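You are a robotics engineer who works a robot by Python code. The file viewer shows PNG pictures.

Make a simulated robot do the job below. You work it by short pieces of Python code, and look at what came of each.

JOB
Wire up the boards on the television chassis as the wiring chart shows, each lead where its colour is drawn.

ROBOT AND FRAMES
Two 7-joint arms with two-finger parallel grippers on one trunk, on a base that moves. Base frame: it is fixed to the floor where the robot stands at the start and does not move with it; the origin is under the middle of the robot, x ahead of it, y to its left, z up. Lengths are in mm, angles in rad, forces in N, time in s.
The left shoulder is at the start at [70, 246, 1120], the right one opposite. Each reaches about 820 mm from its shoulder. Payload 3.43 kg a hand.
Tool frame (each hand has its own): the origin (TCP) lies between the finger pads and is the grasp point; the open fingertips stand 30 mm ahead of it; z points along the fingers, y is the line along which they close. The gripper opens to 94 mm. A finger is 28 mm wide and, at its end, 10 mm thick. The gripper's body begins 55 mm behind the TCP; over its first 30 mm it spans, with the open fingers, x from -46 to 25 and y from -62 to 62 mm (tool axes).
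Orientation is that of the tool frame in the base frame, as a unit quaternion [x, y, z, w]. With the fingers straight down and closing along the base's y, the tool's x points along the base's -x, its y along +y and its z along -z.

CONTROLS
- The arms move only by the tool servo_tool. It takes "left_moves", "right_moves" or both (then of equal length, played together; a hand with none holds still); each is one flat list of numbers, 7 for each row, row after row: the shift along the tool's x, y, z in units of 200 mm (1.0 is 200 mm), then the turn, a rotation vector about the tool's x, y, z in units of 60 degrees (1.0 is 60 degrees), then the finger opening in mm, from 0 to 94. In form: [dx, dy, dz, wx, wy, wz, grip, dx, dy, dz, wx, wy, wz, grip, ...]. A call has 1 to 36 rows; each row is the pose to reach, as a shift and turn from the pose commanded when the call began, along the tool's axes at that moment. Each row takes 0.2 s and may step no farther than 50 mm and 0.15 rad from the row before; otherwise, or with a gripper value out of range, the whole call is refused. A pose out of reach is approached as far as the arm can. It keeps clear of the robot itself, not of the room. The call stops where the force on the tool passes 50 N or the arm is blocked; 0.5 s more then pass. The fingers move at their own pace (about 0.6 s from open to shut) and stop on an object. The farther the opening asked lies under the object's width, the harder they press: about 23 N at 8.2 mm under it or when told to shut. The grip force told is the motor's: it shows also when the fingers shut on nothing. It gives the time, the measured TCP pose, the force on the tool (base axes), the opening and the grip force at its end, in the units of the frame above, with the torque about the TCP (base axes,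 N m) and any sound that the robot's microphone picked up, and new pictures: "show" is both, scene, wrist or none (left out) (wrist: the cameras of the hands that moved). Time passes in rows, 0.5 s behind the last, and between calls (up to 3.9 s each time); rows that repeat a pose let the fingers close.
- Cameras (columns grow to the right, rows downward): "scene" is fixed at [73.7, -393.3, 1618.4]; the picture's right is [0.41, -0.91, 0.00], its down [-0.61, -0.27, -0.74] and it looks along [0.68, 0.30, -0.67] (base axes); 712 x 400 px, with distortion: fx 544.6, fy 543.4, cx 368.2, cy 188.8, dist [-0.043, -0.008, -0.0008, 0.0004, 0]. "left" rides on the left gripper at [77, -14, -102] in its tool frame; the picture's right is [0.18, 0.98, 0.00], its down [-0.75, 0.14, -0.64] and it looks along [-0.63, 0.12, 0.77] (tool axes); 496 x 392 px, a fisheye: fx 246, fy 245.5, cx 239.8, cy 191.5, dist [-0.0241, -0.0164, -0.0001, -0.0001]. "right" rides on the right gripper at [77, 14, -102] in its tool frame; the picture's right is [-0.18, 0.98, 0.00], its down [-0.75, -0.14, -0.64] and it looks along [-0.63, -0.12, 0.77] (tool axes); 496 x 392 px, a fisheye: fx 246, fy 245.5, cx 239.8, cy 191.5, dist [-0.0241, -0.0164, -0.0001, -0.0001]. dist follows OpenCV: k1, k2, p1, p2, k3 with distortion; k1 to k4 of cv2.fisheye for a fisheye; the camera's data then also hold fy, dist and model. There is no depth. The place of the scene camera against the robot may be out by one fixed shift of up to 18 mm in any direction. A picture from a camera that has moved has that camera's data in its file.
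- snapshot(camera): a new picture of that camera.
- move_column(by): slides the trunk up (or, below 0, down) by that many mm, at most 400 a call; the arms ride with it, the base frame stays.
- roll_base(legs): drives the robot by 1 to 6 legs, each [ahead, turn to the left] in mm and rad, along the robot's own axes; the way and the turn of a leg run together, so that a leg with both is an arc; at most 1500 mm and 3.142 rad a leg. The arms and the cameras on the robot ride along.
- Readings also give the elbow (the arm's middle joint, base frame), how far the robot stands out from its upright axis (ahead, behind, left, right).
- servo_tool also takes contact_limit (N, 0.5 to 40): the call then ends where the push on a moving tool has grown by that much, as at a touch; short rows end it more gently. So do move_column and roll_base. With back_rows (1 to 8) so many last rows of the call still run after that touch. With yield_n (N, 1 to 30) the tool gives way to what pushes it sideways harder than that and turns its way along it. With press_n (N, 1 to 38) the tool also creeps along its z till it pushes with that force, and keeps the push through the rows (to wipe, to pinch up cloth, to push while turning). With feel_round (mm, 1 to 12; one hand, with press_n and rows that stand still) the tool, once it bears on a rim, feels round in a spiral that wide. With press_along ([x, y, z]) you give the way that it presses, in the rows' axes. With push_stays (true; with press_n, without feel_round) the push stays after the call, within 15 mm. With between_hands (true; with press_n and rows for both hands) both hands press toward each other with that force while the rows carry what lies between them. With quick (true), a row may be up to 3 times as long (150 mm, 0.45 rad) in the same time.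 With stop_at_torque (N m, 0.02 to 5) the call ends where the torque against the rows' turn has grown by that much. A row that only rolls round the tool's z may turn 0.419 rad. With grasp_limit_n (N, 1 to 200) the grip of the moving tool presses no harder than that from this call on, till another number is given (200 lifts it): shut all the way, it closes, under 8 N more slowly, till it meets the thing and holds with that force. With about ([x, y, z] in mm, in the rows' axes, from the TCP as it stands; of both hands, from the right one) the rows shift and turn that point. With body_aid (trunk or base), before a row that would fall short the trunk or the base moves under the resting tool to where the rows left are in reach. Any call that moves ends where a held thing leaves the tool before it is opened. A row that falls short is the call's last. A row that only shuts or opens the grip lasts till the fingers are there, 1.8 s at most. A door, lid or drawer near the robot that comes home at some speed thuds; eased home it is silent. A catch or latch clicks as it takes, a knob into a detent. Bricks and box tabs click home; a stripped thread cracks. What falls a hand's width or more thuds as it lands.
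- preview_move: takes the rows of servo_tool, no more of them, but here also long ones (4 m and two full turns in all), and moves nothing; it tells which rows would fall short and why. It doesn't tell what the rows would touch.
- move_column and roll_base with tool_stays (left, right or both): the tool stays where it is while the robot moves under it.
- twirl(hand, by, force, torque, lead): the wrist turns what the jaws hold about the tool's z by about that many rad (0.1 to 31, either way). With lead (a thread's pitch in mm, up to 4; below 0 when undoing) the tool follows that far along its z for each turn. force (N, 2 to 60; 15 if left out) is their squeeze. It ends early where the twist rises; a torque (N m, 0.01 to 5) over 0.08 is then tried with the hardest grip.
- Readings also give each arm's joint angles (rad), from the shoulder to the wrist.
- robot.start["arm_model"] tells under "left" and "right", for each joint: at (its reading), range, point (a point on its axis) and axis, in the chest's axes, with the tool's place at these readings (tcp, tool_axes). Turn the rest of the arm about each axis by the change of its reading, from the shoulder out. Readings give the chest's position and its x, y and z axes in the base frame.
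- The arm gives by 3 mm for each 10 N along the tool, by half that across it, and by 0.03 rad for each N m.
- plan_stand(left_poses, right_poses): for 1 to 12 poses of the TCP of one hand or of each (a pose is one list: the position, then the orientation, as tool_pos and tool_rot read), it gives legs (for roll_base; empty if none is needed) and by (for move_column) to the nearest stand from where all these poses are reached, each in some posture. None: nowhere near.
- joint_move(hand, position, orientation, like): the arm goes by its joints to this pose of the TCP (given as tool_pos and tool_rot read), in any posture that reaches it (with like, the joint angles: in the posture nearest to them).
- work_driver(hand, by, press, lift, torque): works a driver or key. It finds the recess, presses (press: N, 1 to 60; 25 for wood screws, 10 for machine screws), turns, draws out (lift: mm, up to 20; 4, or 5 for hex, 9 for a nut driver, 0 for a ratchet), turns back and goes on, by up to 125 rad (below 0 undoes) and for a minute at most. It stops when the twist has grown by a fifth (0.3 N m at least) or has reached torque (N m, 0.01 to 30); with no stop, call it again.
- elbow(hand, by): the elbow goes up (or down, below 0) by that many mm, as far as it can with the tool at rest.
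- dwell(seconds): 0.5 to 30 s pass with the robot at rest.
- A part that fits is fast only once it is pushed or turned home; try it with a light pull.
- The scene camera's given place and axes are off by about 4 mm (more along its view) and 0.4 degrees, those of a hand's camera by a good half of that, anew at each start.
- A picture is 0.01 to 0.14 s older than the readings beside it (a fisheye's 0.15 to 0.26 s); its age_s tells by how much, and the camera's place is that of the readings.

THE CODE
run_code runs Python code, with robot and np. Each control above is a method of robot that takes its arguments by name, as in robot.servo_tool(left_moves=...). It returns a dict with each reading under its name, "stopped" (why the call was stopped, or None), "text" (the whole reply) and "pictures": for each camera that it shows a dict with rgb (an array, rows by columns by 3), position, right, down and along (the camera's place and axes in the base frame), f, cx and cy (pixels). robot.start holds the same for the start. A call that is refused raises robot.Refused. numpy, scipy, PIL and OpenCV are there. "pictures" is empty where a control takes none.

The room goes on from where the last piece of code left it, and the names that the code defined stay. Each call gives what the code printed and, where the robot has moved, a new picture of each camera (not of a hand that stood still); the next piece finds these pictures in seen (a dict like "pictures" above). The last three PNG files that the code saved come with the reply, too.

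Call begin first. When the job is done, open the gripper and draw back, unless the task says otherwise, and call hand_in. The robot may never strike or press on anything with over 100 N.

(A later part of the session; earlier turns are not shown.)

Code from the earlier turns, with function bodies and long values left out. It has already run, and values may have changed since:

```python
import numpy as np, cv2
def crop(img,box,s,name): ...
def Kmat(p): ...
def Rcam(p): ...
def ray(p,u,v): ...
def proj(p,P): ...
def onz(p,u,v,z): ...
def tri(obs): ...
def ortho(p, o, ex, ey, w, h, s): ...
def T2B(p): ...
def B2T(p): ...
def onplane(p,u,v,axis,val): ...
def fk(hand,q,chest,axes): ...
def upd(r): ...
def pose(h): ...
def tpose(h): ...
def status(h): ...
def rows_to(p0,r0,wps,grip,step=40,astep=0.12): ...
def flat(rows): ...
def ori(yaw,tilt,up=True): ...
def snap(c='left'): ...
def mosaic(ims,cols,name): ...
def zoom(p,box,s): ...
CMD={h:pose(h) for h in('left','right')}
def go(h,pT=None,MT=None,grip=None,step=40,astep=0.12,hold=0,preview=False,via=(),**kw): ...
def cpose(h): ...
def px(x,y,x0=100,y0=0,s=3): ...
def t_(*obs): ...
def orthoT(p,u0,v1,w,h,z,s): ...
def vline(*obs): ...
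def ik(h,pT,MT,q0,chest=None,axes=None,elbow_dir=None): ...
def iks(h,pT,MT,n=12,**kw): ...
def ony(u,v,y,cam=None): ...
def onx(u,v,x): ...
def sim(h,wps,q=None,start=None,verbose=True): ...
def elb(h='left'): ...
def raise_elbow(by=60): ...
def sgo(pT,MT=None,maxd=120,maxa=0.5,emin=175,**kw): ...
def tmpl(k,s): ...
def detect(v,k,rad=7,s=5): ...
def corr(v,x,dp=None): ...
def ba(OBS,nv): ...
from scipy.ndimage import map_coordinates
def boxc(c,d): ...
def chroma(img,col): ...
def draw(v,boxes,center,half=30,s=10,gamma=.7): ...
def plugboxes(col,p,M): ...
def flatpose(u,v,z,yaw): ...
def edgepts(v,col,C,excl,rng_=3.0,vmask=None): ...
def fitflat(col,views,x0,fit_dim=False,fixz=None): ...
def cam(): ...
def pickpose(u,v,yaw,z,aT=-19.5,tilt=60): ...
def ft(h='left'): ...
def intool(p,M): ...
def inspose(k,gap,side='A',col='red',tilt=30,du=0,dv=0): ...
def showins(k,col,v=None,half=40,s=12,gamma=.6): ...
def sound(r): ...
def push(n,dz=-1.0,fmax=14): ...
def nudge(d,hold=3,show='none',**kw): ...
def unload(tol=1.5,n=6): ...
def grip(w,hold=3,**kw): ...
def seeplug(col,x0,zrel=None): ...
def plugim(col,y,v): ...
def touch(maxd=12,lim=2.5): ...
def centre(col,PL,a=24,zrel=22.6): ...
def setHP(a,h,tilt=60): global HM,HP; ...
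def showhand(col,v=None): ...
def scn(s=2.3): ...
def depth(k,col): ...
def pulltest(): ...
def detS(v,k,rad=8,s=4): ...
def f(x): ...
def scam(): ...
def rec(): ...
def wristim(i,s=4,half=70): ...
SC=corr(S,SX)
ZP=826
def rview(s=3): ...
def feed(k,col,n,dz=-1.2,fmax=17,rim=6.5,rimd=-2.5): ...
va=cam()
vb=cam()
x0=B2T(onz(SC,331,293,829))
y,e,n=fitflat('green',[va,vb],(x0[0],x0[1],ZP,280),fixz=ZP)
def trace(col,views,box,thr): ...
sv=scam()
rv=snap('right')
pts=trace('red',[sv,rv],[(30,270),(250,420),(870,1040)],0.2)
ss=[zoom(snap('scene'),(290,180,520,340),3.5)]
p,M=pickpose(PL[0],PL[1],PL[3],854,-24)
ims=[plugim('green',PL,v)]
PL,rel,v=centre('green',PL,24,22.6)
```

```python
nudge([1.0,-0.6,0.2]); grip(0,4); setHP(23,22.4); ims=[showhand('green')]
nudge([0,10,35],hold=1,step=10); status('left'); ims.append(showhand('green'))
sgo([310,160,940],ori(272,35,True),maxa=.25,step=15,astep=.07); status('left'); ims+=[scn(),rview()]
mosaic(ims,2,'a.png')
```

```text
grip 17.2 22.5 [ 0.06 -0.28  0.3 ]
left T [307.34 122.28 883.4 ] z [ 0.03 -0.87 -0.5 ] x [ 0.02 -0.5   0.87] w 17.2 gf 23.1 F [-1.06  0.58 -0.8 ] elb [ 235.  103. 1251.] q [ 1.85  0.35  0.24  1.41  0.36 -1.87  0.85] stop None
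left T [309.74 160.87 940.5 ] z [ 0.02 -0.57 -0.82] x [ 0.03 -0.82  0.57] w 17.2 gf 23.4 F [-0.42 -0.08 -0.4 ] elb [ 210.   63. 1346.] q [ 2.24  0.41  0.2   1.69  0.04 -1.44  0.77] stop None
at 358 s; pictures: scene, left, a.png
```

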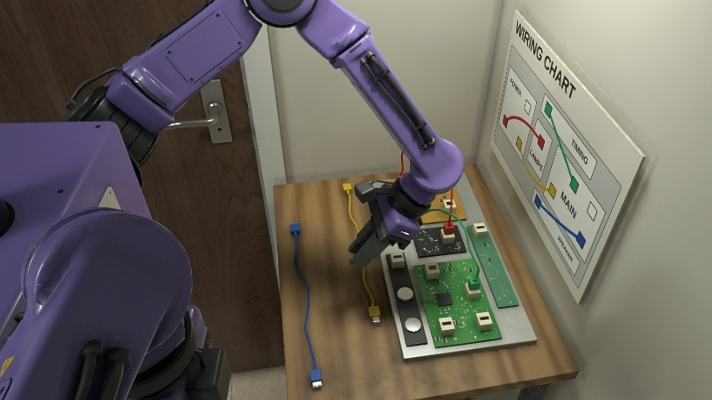

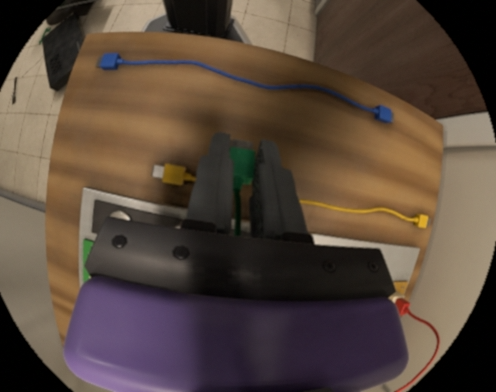

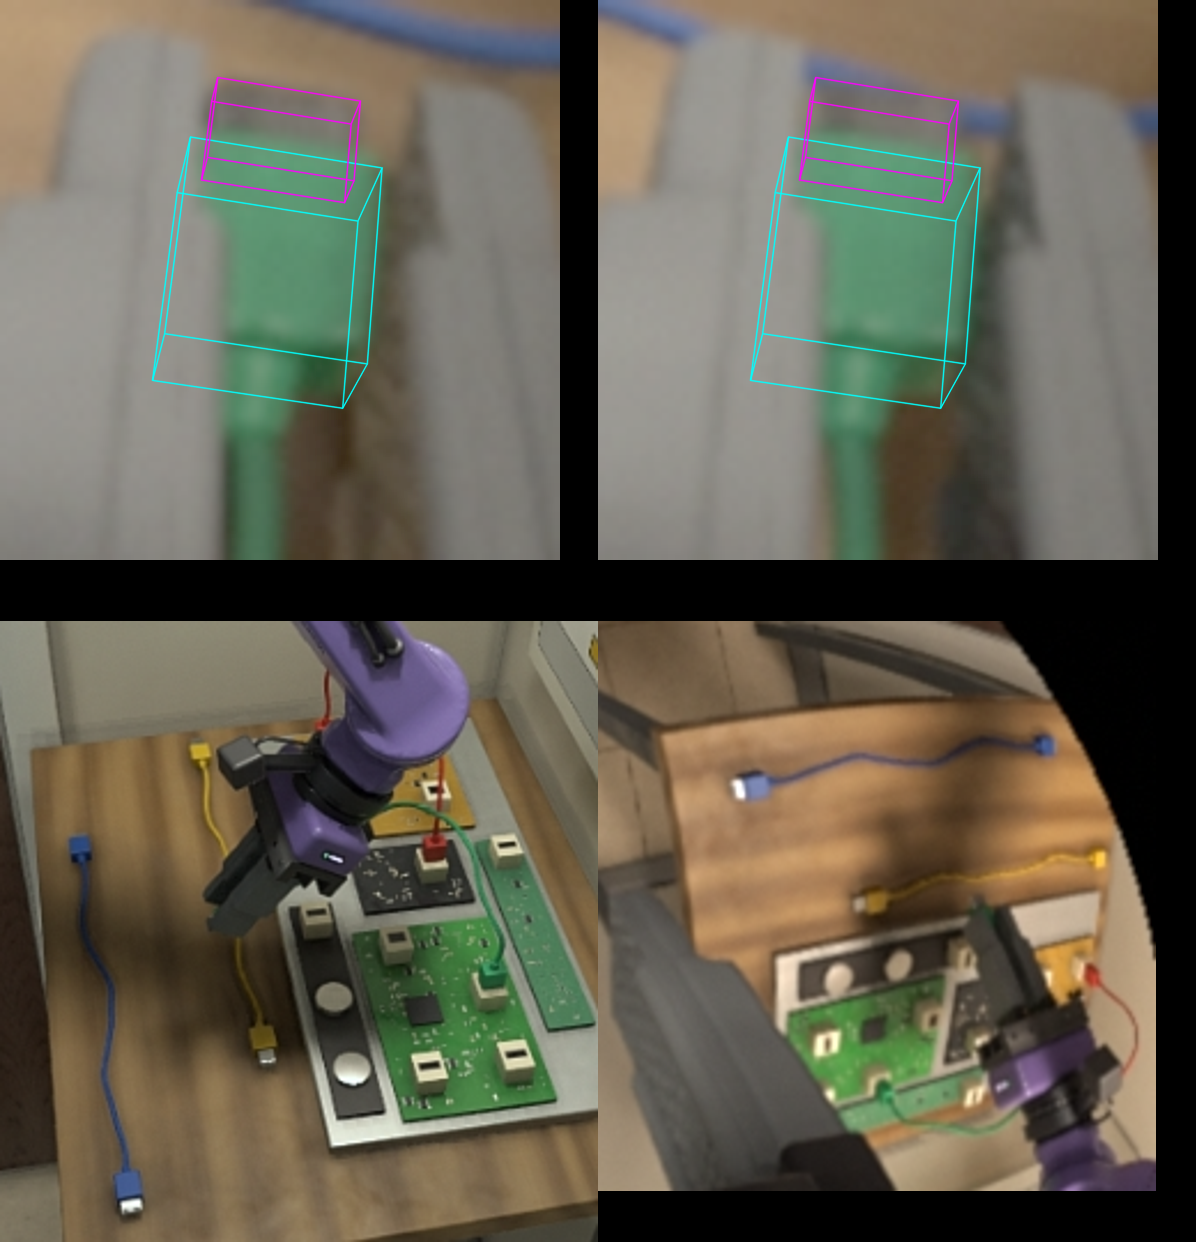

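```python
sgo([305,200,1020],ori(270,10,True),maxa=.25,step=15,astep=.07); status('left')
r=upd(robot.move_column(by=-70)); CMD['left']=pose('left'); CMD['right']=pose('right'); status('left'); print(r['stopped'])
pg,Mg=inspose('grnL',100,'B',col='green'); print(pg)
path=[([295,245,1010],ori(45,0,False)),([275,300,1045],ori(0,5,False)),([235,370,1045],ori(0,18,False)),(pg,Mg)]
sim('left',path)
ims=[]
for p,M in path[:2]:
    sgo(p,M,maxa=0.25,maxd=60,step=15,astep=.07); status('left'); ims.append(zoom(snap('scene'),(300,60,560,330),2.5))
mosaic(ims,2,'a.png')
```

```text
left T [ 305.23  200.43 1019.5 ] z [-0.   -0.17 -0.98] x [-0.   -0.98  0.17] w 17.2 gf 22.5 F [ 0.03  0.22 -0.6 ] elb [ 198.   -3. 1417.] q [ 2.62  0.41  0.13  1.91 -0.19 -1.14  0.73] stop None
left T [305.62 199.93 951.3 ] z [ 0.   -0.17 -0.99] x [-0.   -0.99  0.17] w 17.2 gf 23.2 F [-1.3   0.02  0.2 ] elb [ 197.   -4. 1346.] q [ 2.62  0.42  0.14  1.91 -0.2  -1.14  0.74] stop None
None
[200.37 402.68 995.81]
  sim [ 295.  245. 1010.] q [ 2.68  0.62  0.29  1.83 -0.42 -1.29  0.15] elb [ 145.  -23. 1335.] wr [ 295.  245. 1200.] cam [ 251.  181. 1112.]
  sim [ 275.  300. 1045.] q [ 2.49  0.78  0.54  1.54 -0.4  -1.56 -0.62] elb [ 118.    0. 1290.] wr [ 258.  300. 1234.] cam [ 190.  286. 1140.]
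  sim [ 235.  370. 1045.] q [ 2.22  0.76  0.67  1.08 -0.16 -1.67 -0.9 ] elb [ 129.   38. 1248.] wr [ 176.  370. 1226.] cam [ 131.  356. 1118.]
  sim [200.37 402.68 995.81] q [ 1.89  0.72  0.81  0.66  0.1  -1.8  -1.12] elb [ 146.   71. 1186.] wr [ 105.  404. 1160.] cam [  83.  390. 1046.]
  min lim 0.29 elb_u 117 wr_u 105 cam_u 83 q6 1.15 err 0.0
  elbow [ 159.  -15. 1344.] -> [ 245.  -25. 1379.]
left T [ 293.9   244.38 1010.  ] z [-0. -0. -1.] x [-0.71 -0.71  0.  ] w 17.2 gf 23.3 F [ 0.33 -0.22  0.  ] elb [ 226.  -30. 1378.] q [ 2.74  0.28  0.04  1.83 -0.05 -1.09 -0.21] stop None
left T [ 275.08  299.65 1046.2 ] z [ 0.09  0.   -1.  ] x [-1.    0.   -0.09] w 17.1 gf 23.1 F [ 0.06  0.08 -0.5 ] elb [ 167.   -7. 1335.] q [ 2.62  0.54  0.23  1.54 -0.15 -1.38 -0.87] stop None
at 372 s; pictures: scene, right, left, a.png
```

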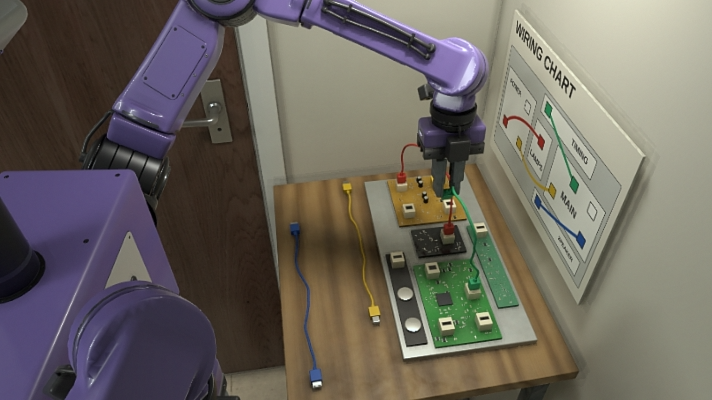

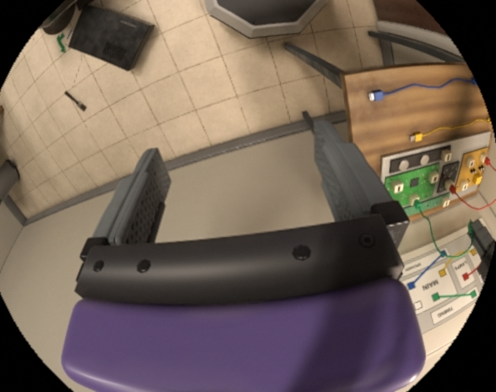

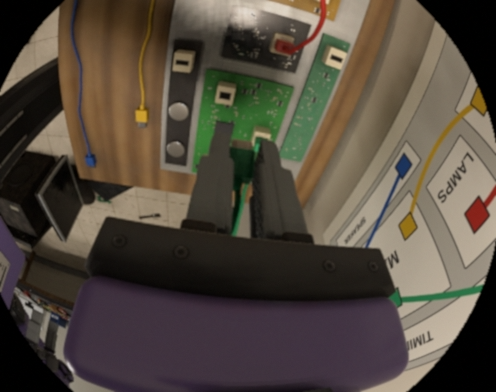

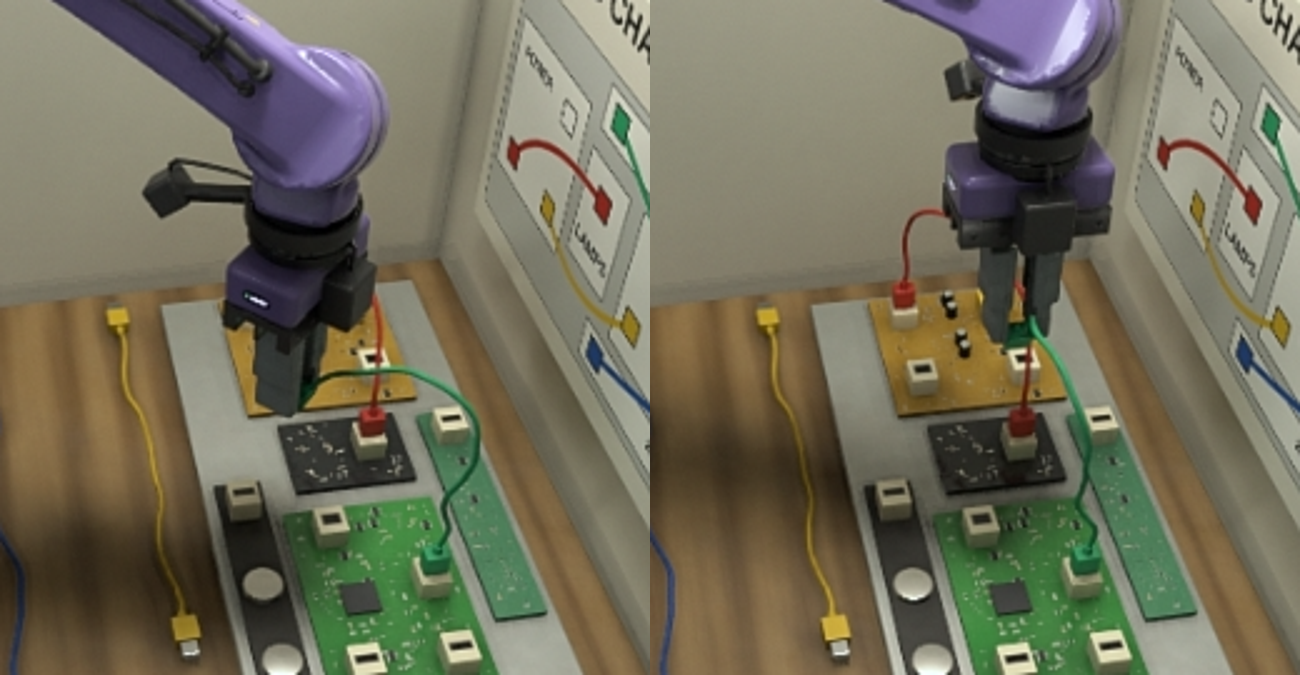

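```python
ims=[]
p1,M1=inspose('grnL',100,'B',col='green',dv=-6); p2,M2=inspose('grnL',40,'B',col='green',dv=-3)
for p,M in [([235,370,1045],ori(0,18,False)),(p1,M1),(p2,M2)]:
    sgo(p,M,maxa=0.2,maxd=50,step=8,astep=.05); status('left'); ims.append(zoom(snap('scene'),(330,20,590,330),2.3))
mosaic(ims,3,'a.png')
```

```text
elbow [ 167.   -7. 1335.] -> [ 224.  -11. 1357.]
left T [ 234.49  370.76 1044.6 ] z [ 0.31 -0.01 -0.95] x [-0.95  0.   -0.31] w 16.9 gf 23.3 F [-0.14 -0.75 -0.3 ] elb [ 182.   41. 1295.] q [ 2.36  0.49  0.13  1.07  0.33 -1.55 -1.2 ] stop None
  elbow [ 172.   56. 1263.] -> [ 182.   58. 1266.]
left T [200.18 395.39 994.9 ] z [ 0.5  -0.   -0.87] x [-0.87  0.01 -0.5 ] w 16.9 gf 23.2 F [ 0.14  0.03 -0.6 ] elb [ 172.   73. 1223.] q [ 2.06  0.56  0.16  0.74  0.62 -1.7  -1.34] stop None
  elbow [ 172.   73. 1223.] -> [ 192.   82. 1228.]
left T [200.72 400.55 936.9 ] z [ 0.5  -0.   -0.87] x [-0.87  0.01 -0.5 ] w 16.9 gf 22.9 F [ 0.09 -1.14 -0.5 ] elb [ 197.   92. 1196.] q [ 1.93  0.45 -0.1   0.7   0.95 -1.66 -1.51] stop None
at 384 s; pictures: scene, left, a.png
```

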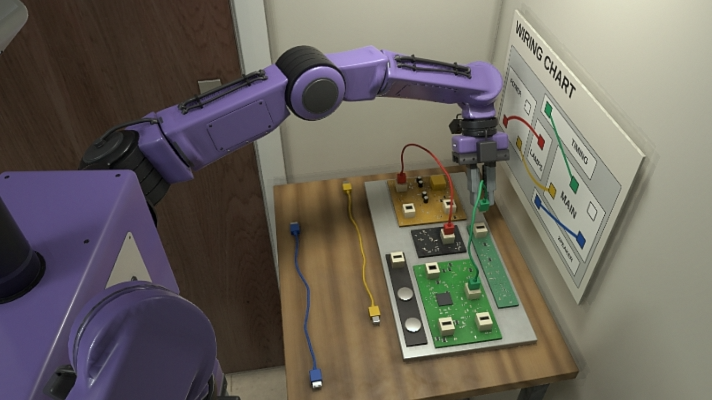

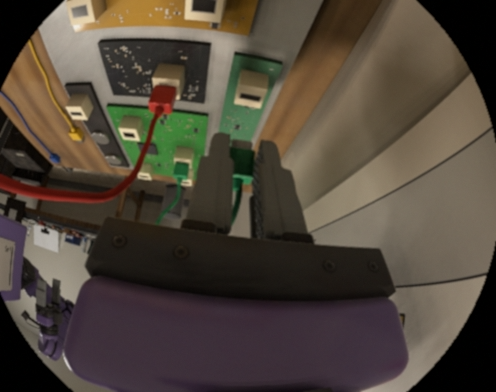

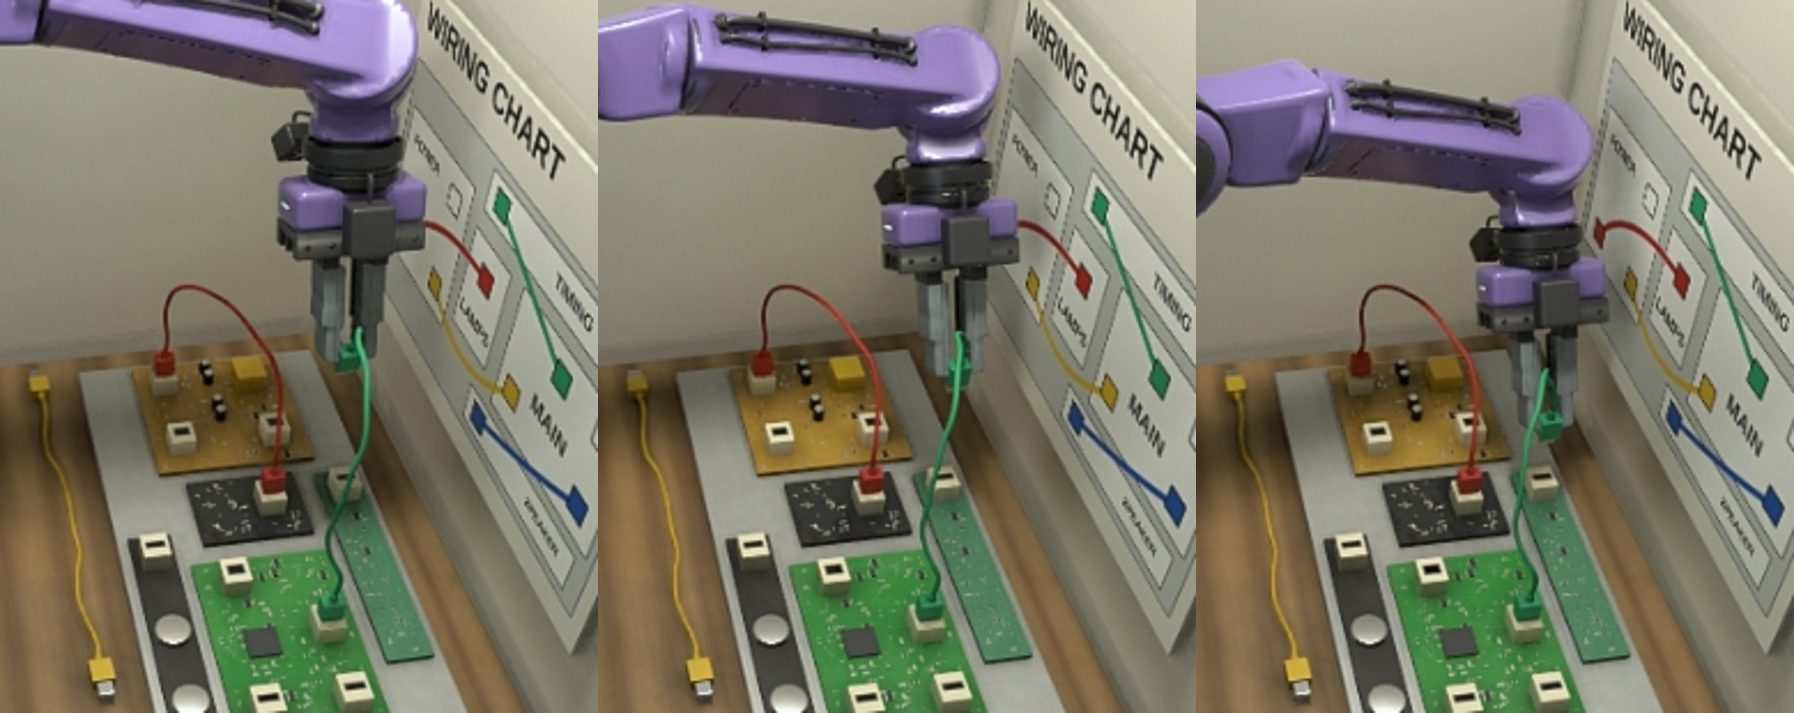

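```python
setHP(23.2,22.4)
p,M=inspose('grnL',16,'B',col='green'); go('left',p,M,step=5,hold=2,show='none'); print(depth('grnL','green'))
p,M=inspose('grnL',4,'B',col='green'); go('left',p,M,step=3,hold=3,show='none'); print(depth('grnL','green')); status('left')
mosaic(showins('grnL','green',s=10),2,'a.png')
```

```text
[-0.38 -0.38 15.2 ]
[0.68 0.12 4.68]
left T [201.07 403.08 900.7 ] z [ 0.5  -0.01 -0.87] x [-0.87  0.   -0.5 ] w 16.9 gf 22.7 F [-0.72 -0.   -0.2 ] elb [ 196.   96. 1163.] q [ 1.81  0.45 -0.07  0.61  0.96 -1.65 -1.52] stop None
at 388 s; pictures: scene, left, a.png
```

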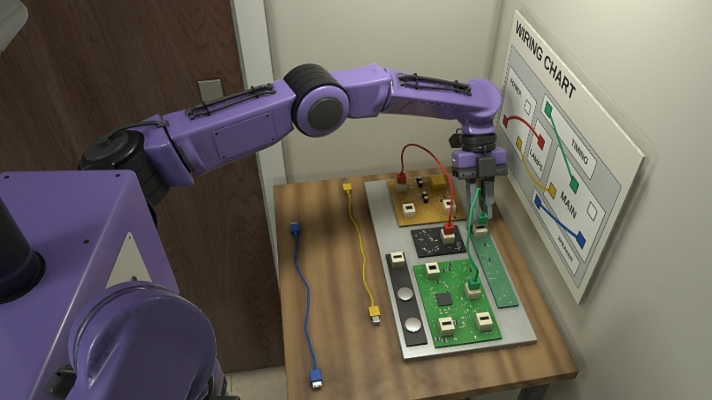

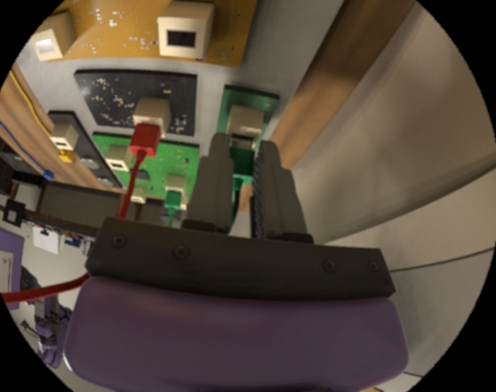

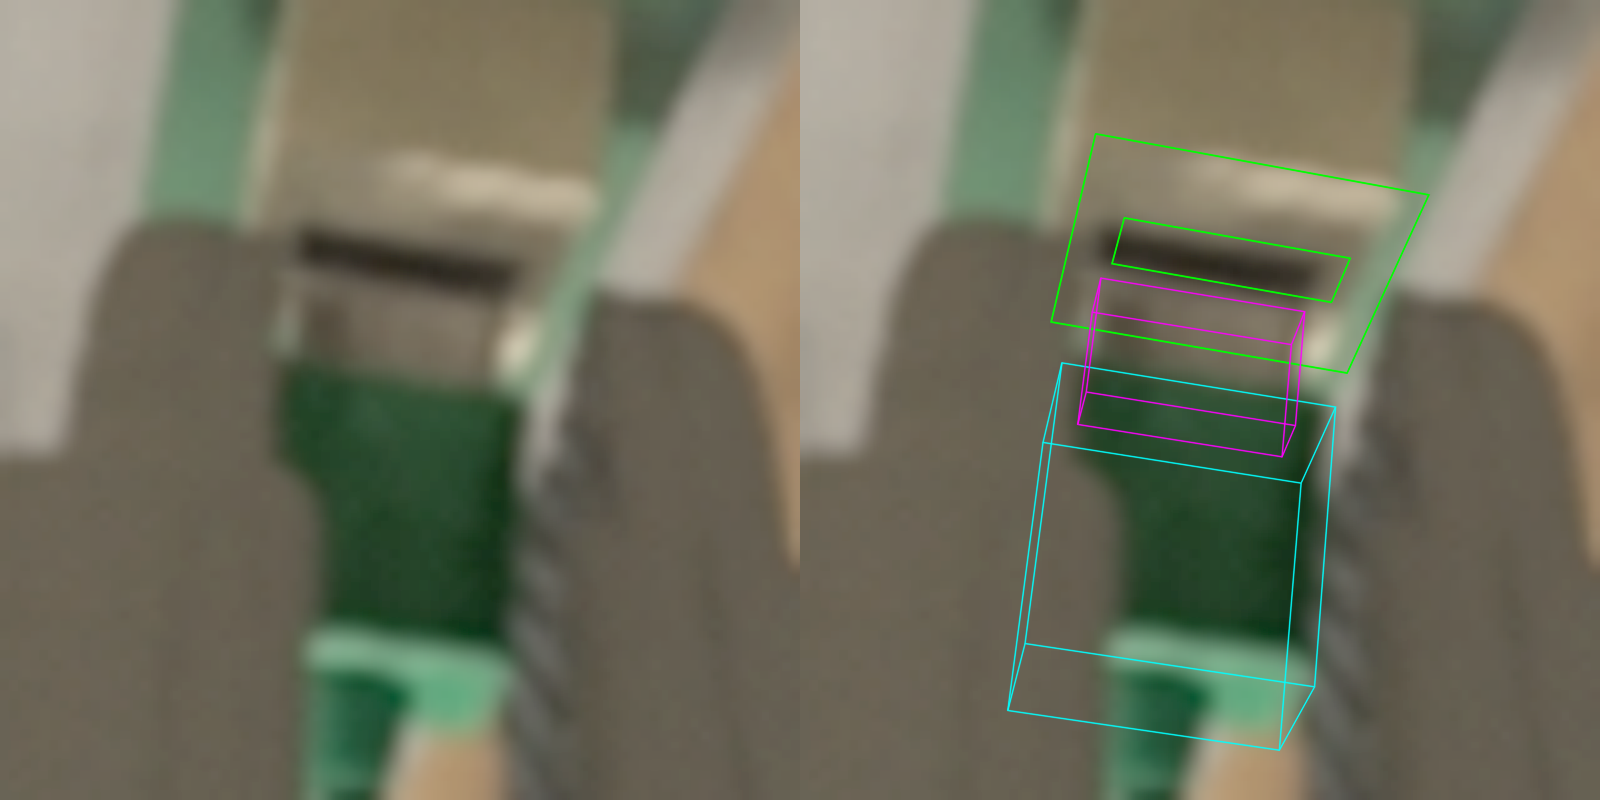

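```python
nudge([0,0.8,0])
print(feed('grnL','green',24))
mosaic(showins('grnL','green',s=8),2,'a.png')
```

```text
tip [1.29 1.03 2.68] F [-0.25  0.53  0.  ] lever 17 []
tip [1.34 1.12 2.38] F [ 0.11 -0.55 -0.9 ] lever 25 []
tip [1.9  0.87 1.48] F [0.3  0.28 0.5 ] lever 3 []
tip [1.73 0.51 0.14] F [ 0.47 -0.91  0.2 ] lever 97 []
tip [ 1.77  0.13 -0.31] F [ 2.08 -0.3   2.8 ] lever 49 []
tip [ 1.48  0.69 -1.42] F [ 1.2  -1.99  3.6 ] lever 39 []
tip [ 2.26  0.19 -1.03] F [ 2.2  -1.21  5.4 ] lever 36 []
tip [ 2.41  0.24 -1.12] F [ 1.81 -1.8   5.2 ] lever 30 []
tip [ 2.34  0.13 -1.43] F [ 0.34 -1.66  7.3 ] lever 23 []
False
at 397 s; pictures: scene, left, a.png
```

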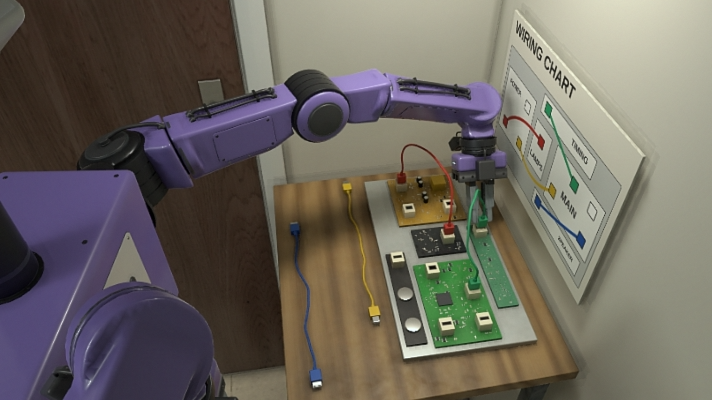

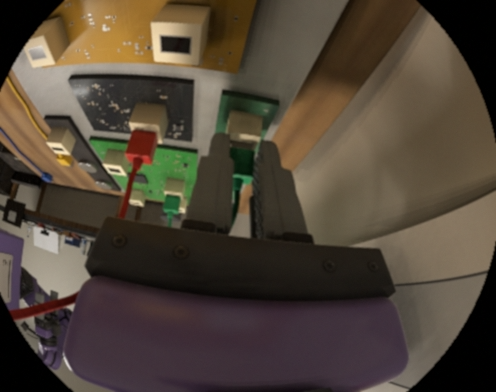

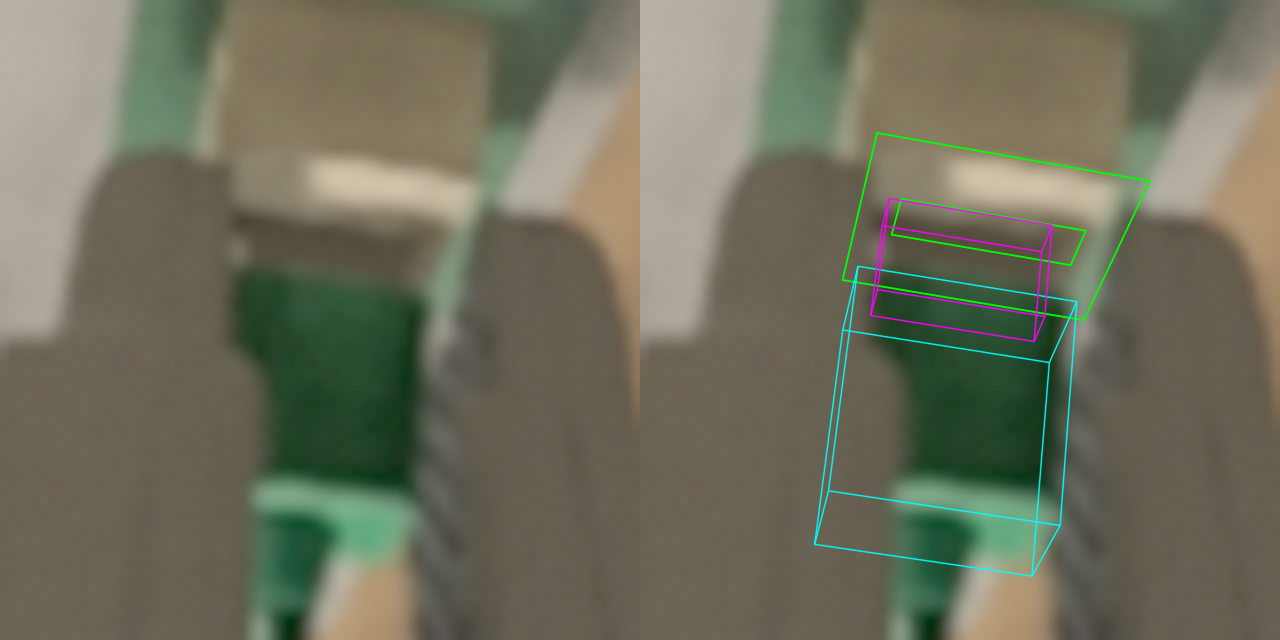

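```python
print(feed('grnL','green',14,rim=13.5))
mosaic(showins('grnL','green',s=8),2,'a.png')
```

```text
tip [ 2.26 -0.54 -3.23] F [ 0.62 -2.69  7.5 ] lever 20 []
tip [ 2.39 -0.47 -3.65] F [ 0.11 -0.55  9.  ] lever 27 []
tip [ 1.48 -0.24 -4.84] F [ 0.44  0.67 10.3 ] lever 19 []
tip [ 1.53 -0.07 -5.32] F [ 0.08 -0.42 12.2 ] lever 20 []
tip [ 1.75  0.27 -3.92] F [-0.66 -0.28 12.9 ] lever 18 []
tip [ 1.86  0.59 -7.44] F [ 0.72 -0.36  8.8 ] lever 26 ['heard: snap']
tip [ 1.14  0.2  -8.83] F [ 0.25 -0.89  9.4 ] lever 25 []
tip [ 1.17  0.29 -8.82] F [ 0.17 -0.11 12.8 ] lever 22 []
tip [ 1.03  0.26 -8.92] F [-0.61 -0.2  15.  ] lever 20 []
tip [ 1.15  0.33 -8.85] F [-0.42 -0.08 16.5 ] lever 21 []
tip [ 1.1   0.25 -8.85] F [-2.08 -0.42 18.5 ] lever 20 []
True
at 406 s; pictures: scene, left, a.png
```

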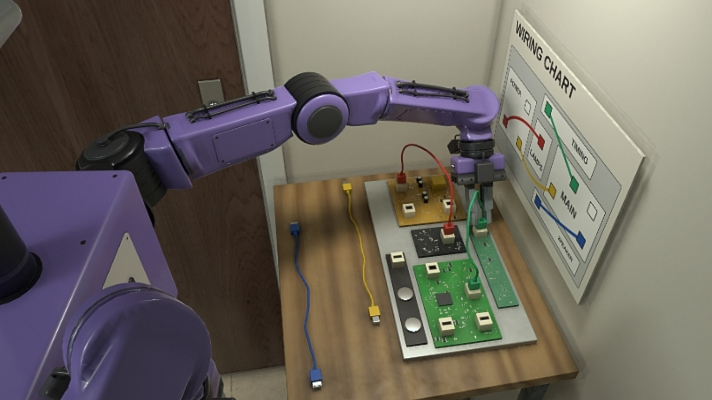

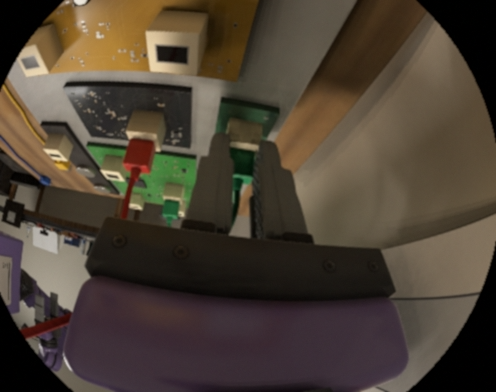

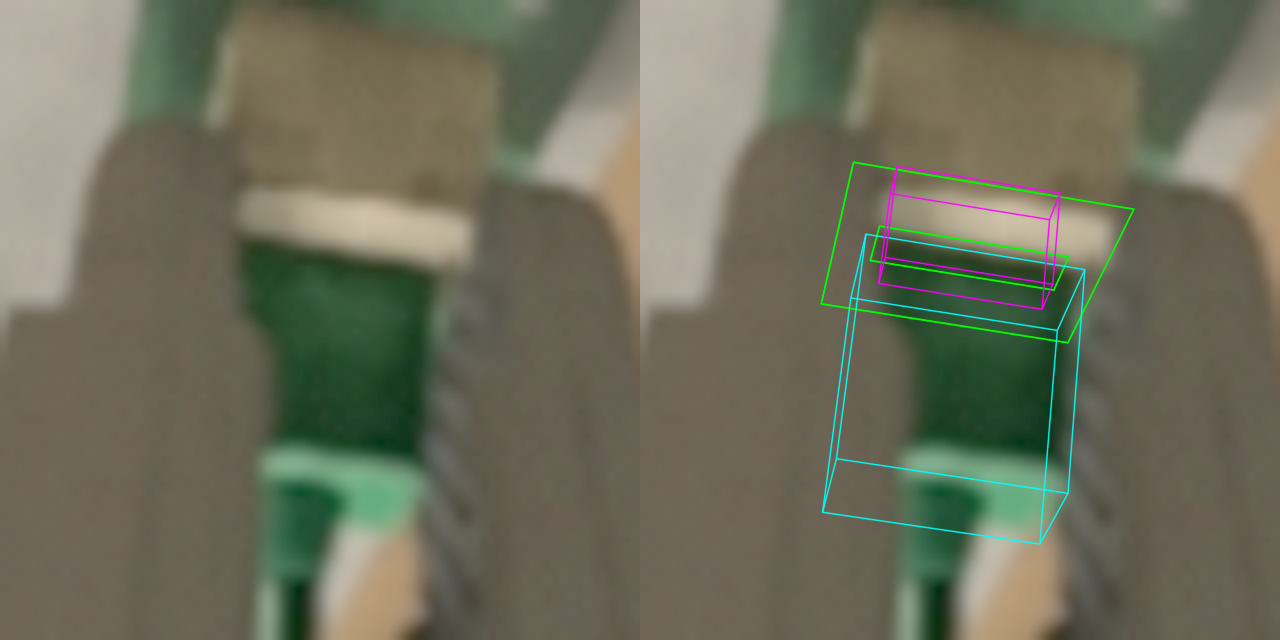

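```python
pulltest(); grip(30); CMD['left']=pose('left')
ims=showins('grnL','green',s=8)[:1]
nudge([-18,-1,25],hold=1,step=6); print(ft()[0]); ims.append(zoom(snap(),(100,40,400,300),2))
sgo([180,396,1000],ori(0,28,False),maxd=50,step=10); status('left')
sgo([185,385,1065],ori(0,18,False),maxd=50,step=10); status('left'); ims.append(zoom(snap('scene'),(330,20,590,330),2.0))
sgo([215,220,1070],ori(0,0,False),maxd=60,maxa=.2,step=20); status('left'); ims.append(zoom(snap('scene'),(330,20,590,330),2.0))
mosaic(ims,2,'a.png')
```

```text
unloaded [201.35 403.13 887.1 ] [ 0.58 -0.03  0.6 ]
pull [ 2.74  0.34 -4.3 ] dz 0.0 []
grip 30.1 0.0 [ 0.   -0.36 -0.8 ]
[-0.53 -0.25 -0.6 ]
left T [ 181.13  396.49 1002.9 ] z [ 0.47  0.   -0.88] x [-0.88 -0.   -0.47] w 30.1 gf 0.0 F [-0.36  0.36  0.3 ] elb [ 191.   80. 1227.] q [ 2.05  0.46 -0.14  0.69  0.94 -1.78 -1.41] stop None
left T [ 184.49  385.63 1066.1 ] z [ 0.31  0.   -0.95] x [-0.95  0.01 -0.31] w 30.1 gf 0.0 F [ 0.45 -0.41  0.3 ] elb [ 214.   63. 1280.] q [ 2.25  0.35 -0.23  0.82  0.82 -1.77 -1.33] stop None
left T [ 216.3   220.44 1069.4 ] z [ 0.  0. -1.] x [-1.  0.  0.] w 30.1 gf 0.1 F [0.8  0.67 0.7 ] elb [ 319.  -67. 1400.] q [ 2.83 -0.09 -0.43  1.85  0.58 -1.24 -1.59] stop None
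at 424 s; pictures: scene, left, a.png
```

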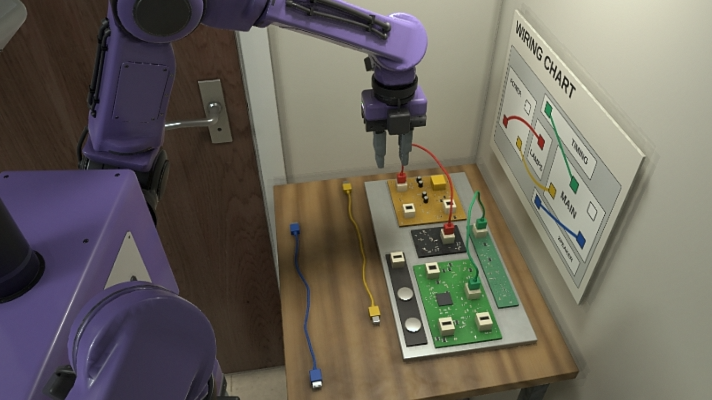

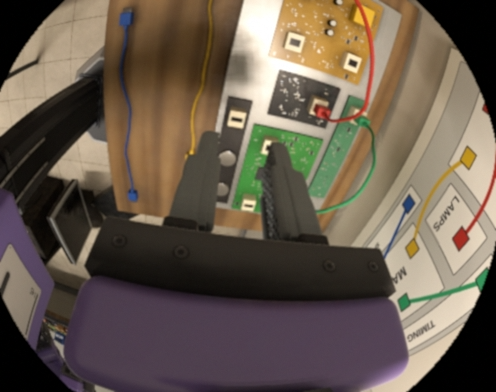

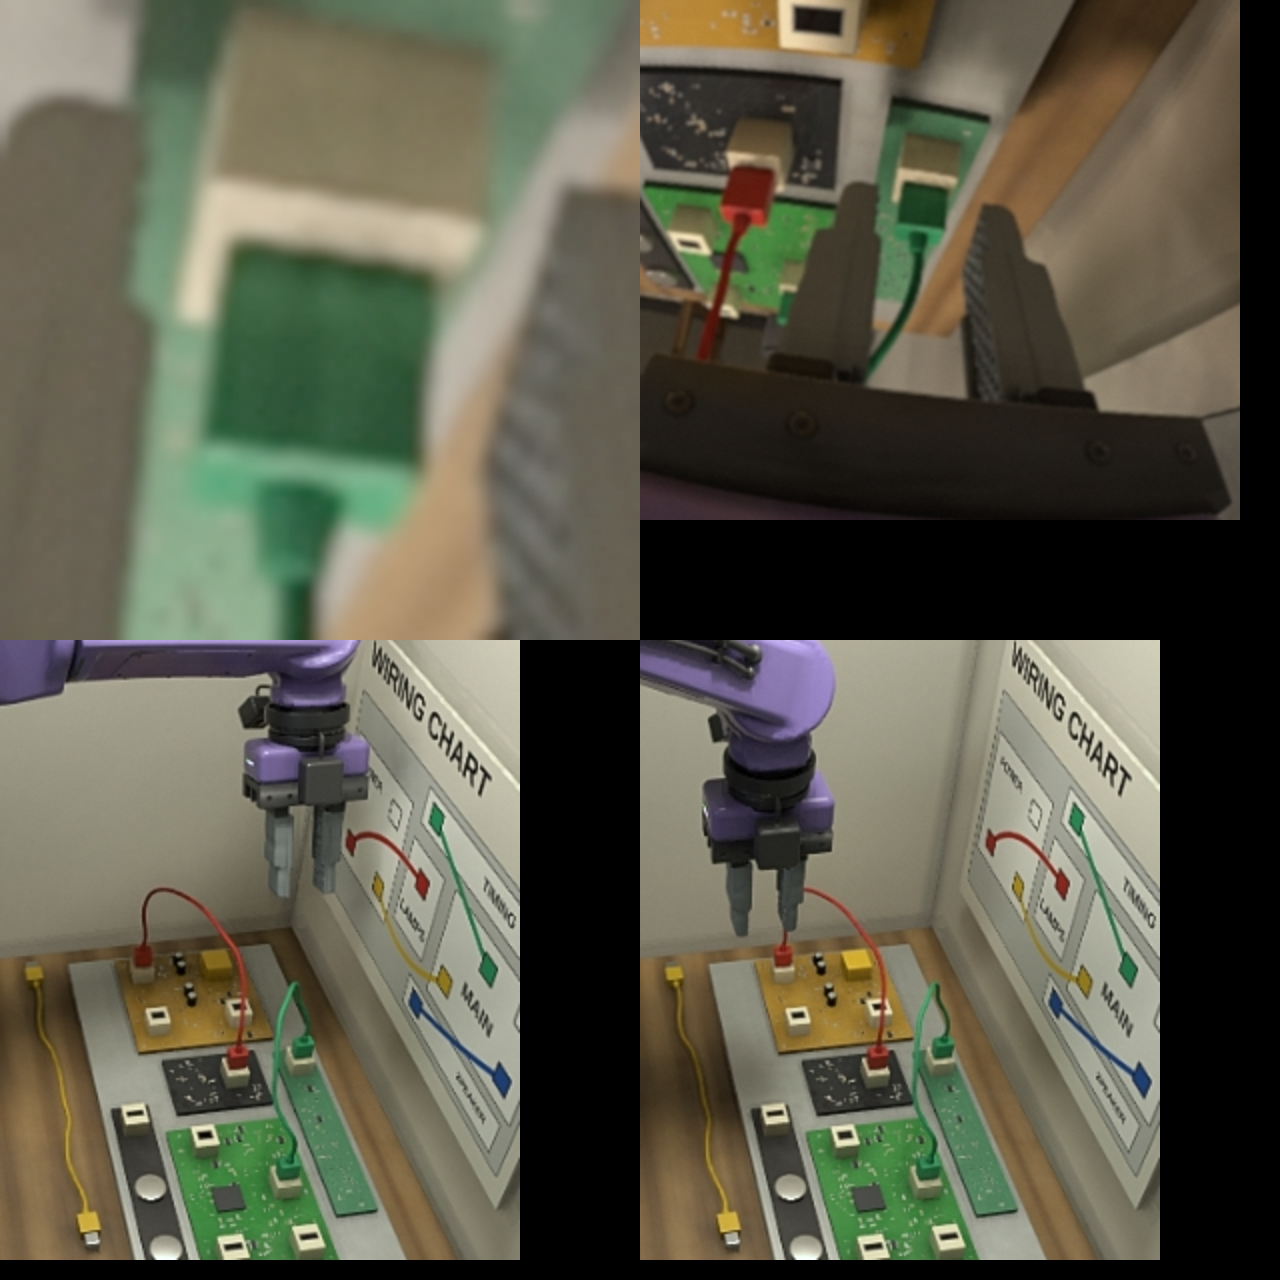

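```python
sgo([200,170,980],ori(180,15,True),maxd=70,maxa=.25); status('left')
r=upd(robot.move_column(by=70)); CMD['left']=pose('left'); CMD['right']=pose('right'); status('left')
path=[([120,165,960],ori(180,35,True)),([50,166,895],ori(180,55,True))]
sim('left',path)
for p,M in path:
    sgo(p,M,maxa=0.2,maxd=60,step=20,grip=32); status('left')
nudge([0,0,0])
PL,rel,v=seeplug('yellow',(22,166,ZP,180)); mosaic([plugim('yellow',PL,v)],1,'a.png')
```

```text
left T [198.3  169.15 979.5 ] z [-0.26 -0.   -0.97] x [-0.97  0.    0.26] w 30.1 gf 0.0 F [ 0.25 -0.17 -0.6 ] elb [ 365.  -55. 1385.] q [ 2.75 -0.25 -0.4   2.15  0.38 -0.79 -1.65] stop None
left T [ 198.02  169.45 1050.  ] z [-0.26 -0.   -0.97] x [-0.97  0.01  0.26] w 30.1 gf 0.1 F [-0.39 -0.22 -0.7 ] elb [ 367.  -56. 1451.] q [ 2.76 -0.25 -0.4   2.15  0.38 -0.79 -1.64] stop None
  sim [120. 165. 960.] q [ 2.29 -0.4  -0.55  2.13  0.25 -0.39 -1.6 ] elb [ 415.   28. 1359.] wr [ 229.  165. 1116.] cam [ 116.  151. 1088.]
  sim [ 50. 166. 895.] q [ 1.66 -0.55 -0.88  1.94  0.26 -0.28 -1.34] elb [ 453.   60. 1205.] wr [ 206.  166. 1004.] cam [  90.  152. 1016.]
  min lim -0.14 elb_u 373 wr_u 206 cam_u 90 q6 0.28 err 0.0
left T [121.51 166.01 959.8 ] z [-0.58 -0.   -0.82] x [-0.82 -0.    0.58] w 31.9 gf 0.0 F [-1.08  0.36  0.  ] elb [ 400.   28. 1372.] q [ 2.32 -0.33 -0.5   2.12 -0.03 -0.38 -1.35] stop None
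left T [ 50.57 165.72 895.9 ] z [-0.82  0.   -0.58] x [-0.58 -0.    0.82] w 31.9 gf 0.1 F [-0.06 -0.08  0.4 ] elb [ 367.   87. 1290.] q [ 1.97 -0.2  -0.51  1.94 -1.04 -0.52 -0.2 ] stop None
  plug [-356.84  119.25  826.    362.35] rms 0.15 16 rel [-407.36  -46.55  -71.78]
at 434 s; pictures: scene, right, left, a.png
```

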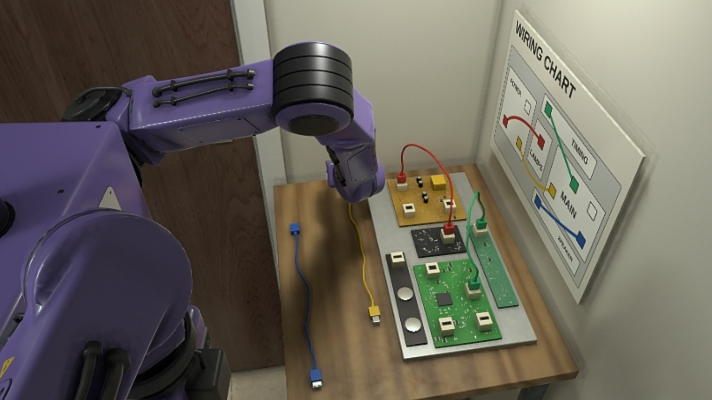

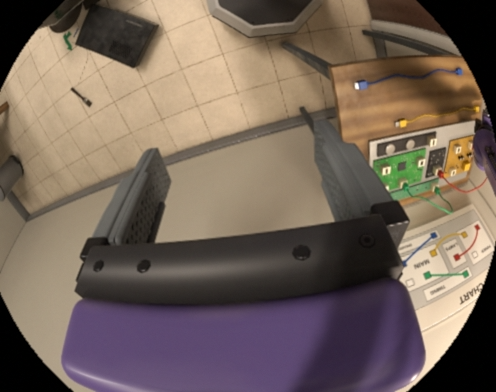

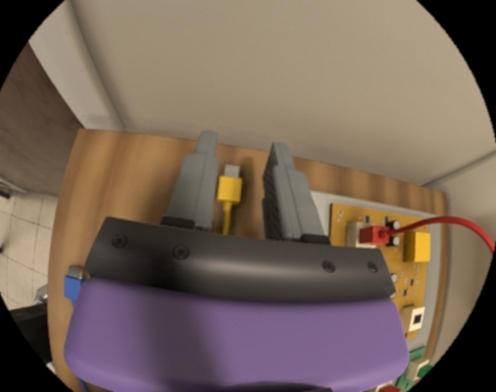

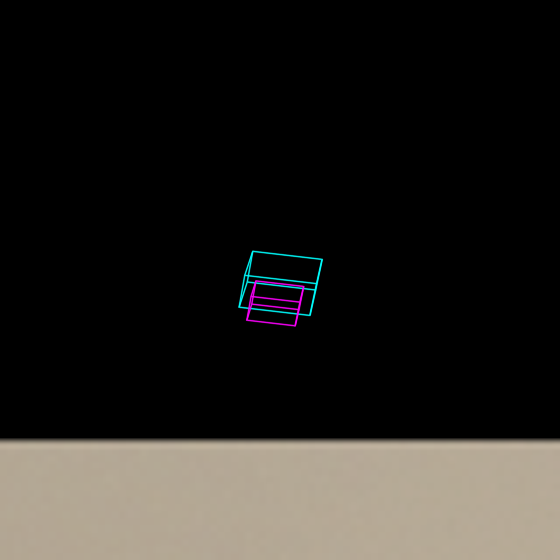

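```python
x0=B2T(onz(v,230,189,826)); print(x0)
PL,rel,v=seeplug('yellow',(x0[0],x0[1],ZP,180)); mosaic([plugim('yellow',PL,v)],1,'a.png')
```

```text
[ 31.95 166.33 826.  ]
  plug [ 32.95 166.26 826.   180.75] rms 1.04 49 rel [-17.57   0.45 -71.78]
at 434 s; pictures: a.png
```

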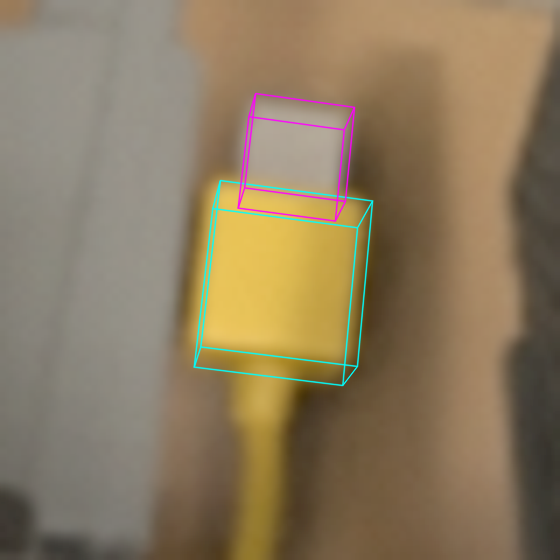

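```python
def chroma(img,col):
    f=np.asarray(img).astype(float)+6; r,g,b=f[...,0],f[...,1],f[...,2]; s=r+g+b
    return {'red':(r-g)/s,'green':(g-r)/s,'blue':(b-r)/s,'yellow':2.5*(g-.6*r-.4*b)/s}[col]
PL,rel,v=seeplug('yellow',PL); ims=[plugim('yellow',PL,v)]
p,M=pickpose(PL[0],PL[1],180,858,-19,55); go('left',p,M,step=6,hold=2,show='none'); status('left')
touch(14); nudge([0,0,.5]); grip(0,4); ims.append(zoom(snap(),(160,110,330,240),4))
nudge([0,0,6],hold=0)
p,M=cpose('left'); sgo([p[0]+3,110,p[2]],ori(188,55),step=10); sgo([p[0]+12,66,p[2]],ori(200,55),step=10); status('left')
ims.append(rview(3.3)); mosaic(ims,3,'a.png')
```

```text
plug [ 33.01 165.96 826.   181.01] rms 0.47 49 rel [-17.5    0.15 -71.78]
left T [ 52.26 164.84 860.2 ] z [-0.82  0.   -0.57] x [-0.57 -0.    0.82] w 31.9 gf 0.1 F [ 0.08 -0.42  0.2 ] elb [ 369.   98. 1253.] q [ 1.84 -0.2  -0.51  1.86 -1.04 -0.51 -0.14] stop None
  stopped: stopped in row 13 (left hand): the force on the tool changed by as much as was asked; the 
  touch True 850.4 F [ 0.14 -0.33  2.9 ] T [-0.06  0.02  0.01] lever [ -5.67 -21.06]
  after [ 51.04 165.89 850.5 ] [0.17 0.25 0.1 ]
grip 16.9 23.3 [-0.03 -0.22  0.2 ]
left T [ 65.35  65.75 856.4 ] z [-0.77 -0.28 -0.57] x [-0.54 -0.2   0.82] w 16.9 gf 22.5 F [-0.83 -0.17 -0.3 ] elb [ 349.  101. 1271.] q [ 1.89 -0.11 -0.41  1.99 -0.78 -0.65 -0.07] stop None
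at 447 s; pictures: scene, left
```

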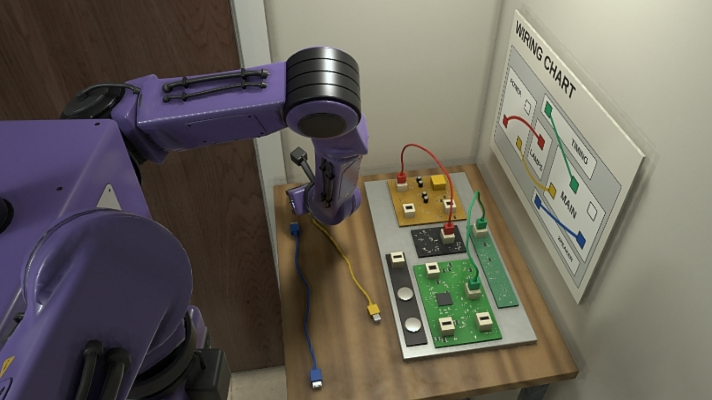

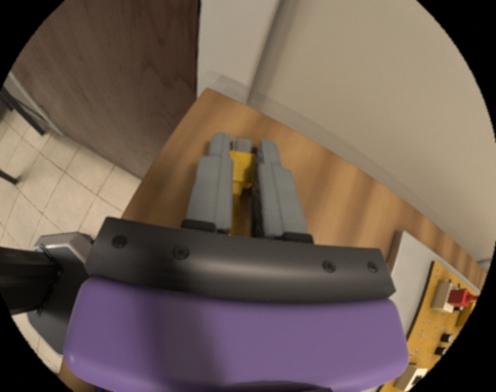

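```python
nudge([0,0,-5.5],hold=2,step=3); print(ft()[0]); grip(32); nudge([8,3,45],hold=0,step=15)
path=[([150,120,960],ori(215,30,True)),([240,150,970],ori(270,5,True)),([320,160,965],ori(330,20,True)),([345,160,930],ori(372,45,True))]
sim('left',path)
for p,M in path:
    sgo(p,M,maxa=0.25,maxd=70,step=25); status('left')
nudge([0,0,0]); v=cam()
x0=B2T(onz(SC,373.5,311,829)); print(x0)
PL,rel,v=seeplug('yellow',(x0[0],x0[1],ZP,20)); mosaic([plugim('yellow',PL,v),rview(3)],2,'a.png')
```

```text
[ 0.81 -0.41  0.3 ]
grip 32.1 0.0 [0.41 0.45 0.  ]
  sim [150. 120. 960.] q [ 2.52  0.17 -0.26  2.09 -0.44 -0.9  -0.31] elb [ 259.   18. 1420.] wr [ 228.  174. 1125.] cam [ 146.   99. 1087.]
  sim [240. 150. 970.] q [ 2.66  0.2  -0.22  2.15  0.01 -0.65  0.16] elb [ 246.  -13. 1443.] wr [ 240.  167. 1159.] cam [ 254.   82. 1078.]
  sim [320. 160. 965.] q [ 2.55  0.17 -0.15  2.05  0.57 -0.82  0.9 ] elb [ 260.   12. 1426.] wr [ 264.  193. 1144.] cam [ 359.  154. 1087.]
  sim [345. 160. 930.] q [ 2.49  0.75 -0.13  2.16  0.88 -0.49  0.75] elb [ 110.   -0. 1355.] wr [ 214.  132. 1064.] cam [ 324.  170. 1056.]
  min lim 0.31 elb_u 110 wr_u 214 cam_u 118 q6 0.49 err 0.0
left T [149.73 120.95 959.4 ] z [-0.41 -0.29 -0.87] x [-0.71 -0.49  0.5 ] w 32.1 gf 0.1 F [-0.    0.72 -0.3 ] elb [ 261.   22. 1418.] q [ 2.51  0.17 -0.26  2.09 -0.43 -0.89 -0.33] stop None
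left T [239.3  151.01 969.7 ] z [-0.   -0.09 -1.  ] x [-0.   -1.    0.09] w 32.1 gf 0.1 F [-0.47  0.91 -0.2 ] elb [ 250.  -12. 1443.] q [ 2.65  0.19 -0.23  2.15  0.04 -0.65  0.14] stop None
left T [319.98 160.21 965.1 ] z [ 0.3  -0.16 -0.94] x [ 0.82 -0.47  0.34] w 32.1 gf 0.1 F [ 0.53 -0.11  0.5 ] elb [ 262.   12. 1429.] q [ 2.54  0.16 -0.15  2.05  0.59 -0.82  0.88] stop None
  elbow [ 155.   11. 1385.] -> [ 225.   28. 1403.]
left T [344.86 158.85 930.4 ] z [ 0.69  0.14 -0.71] x [0.69 0.15 0.71] w 32.1 gf 0.1 F [-0.28 -0.42 -1.  ] elb [ 186.   29. 1384.] q [ 2.43  0.44 -0.22  2.16  1.4  -0.76  0.54] stop None
[365.38 163.09 829.  ]
  plug [362.8  165.84 826.    11.36] rms 0.33 28 rel [  17.06    4.93 -104.63]
at 470 s; pictures: scene, left, a.png
```

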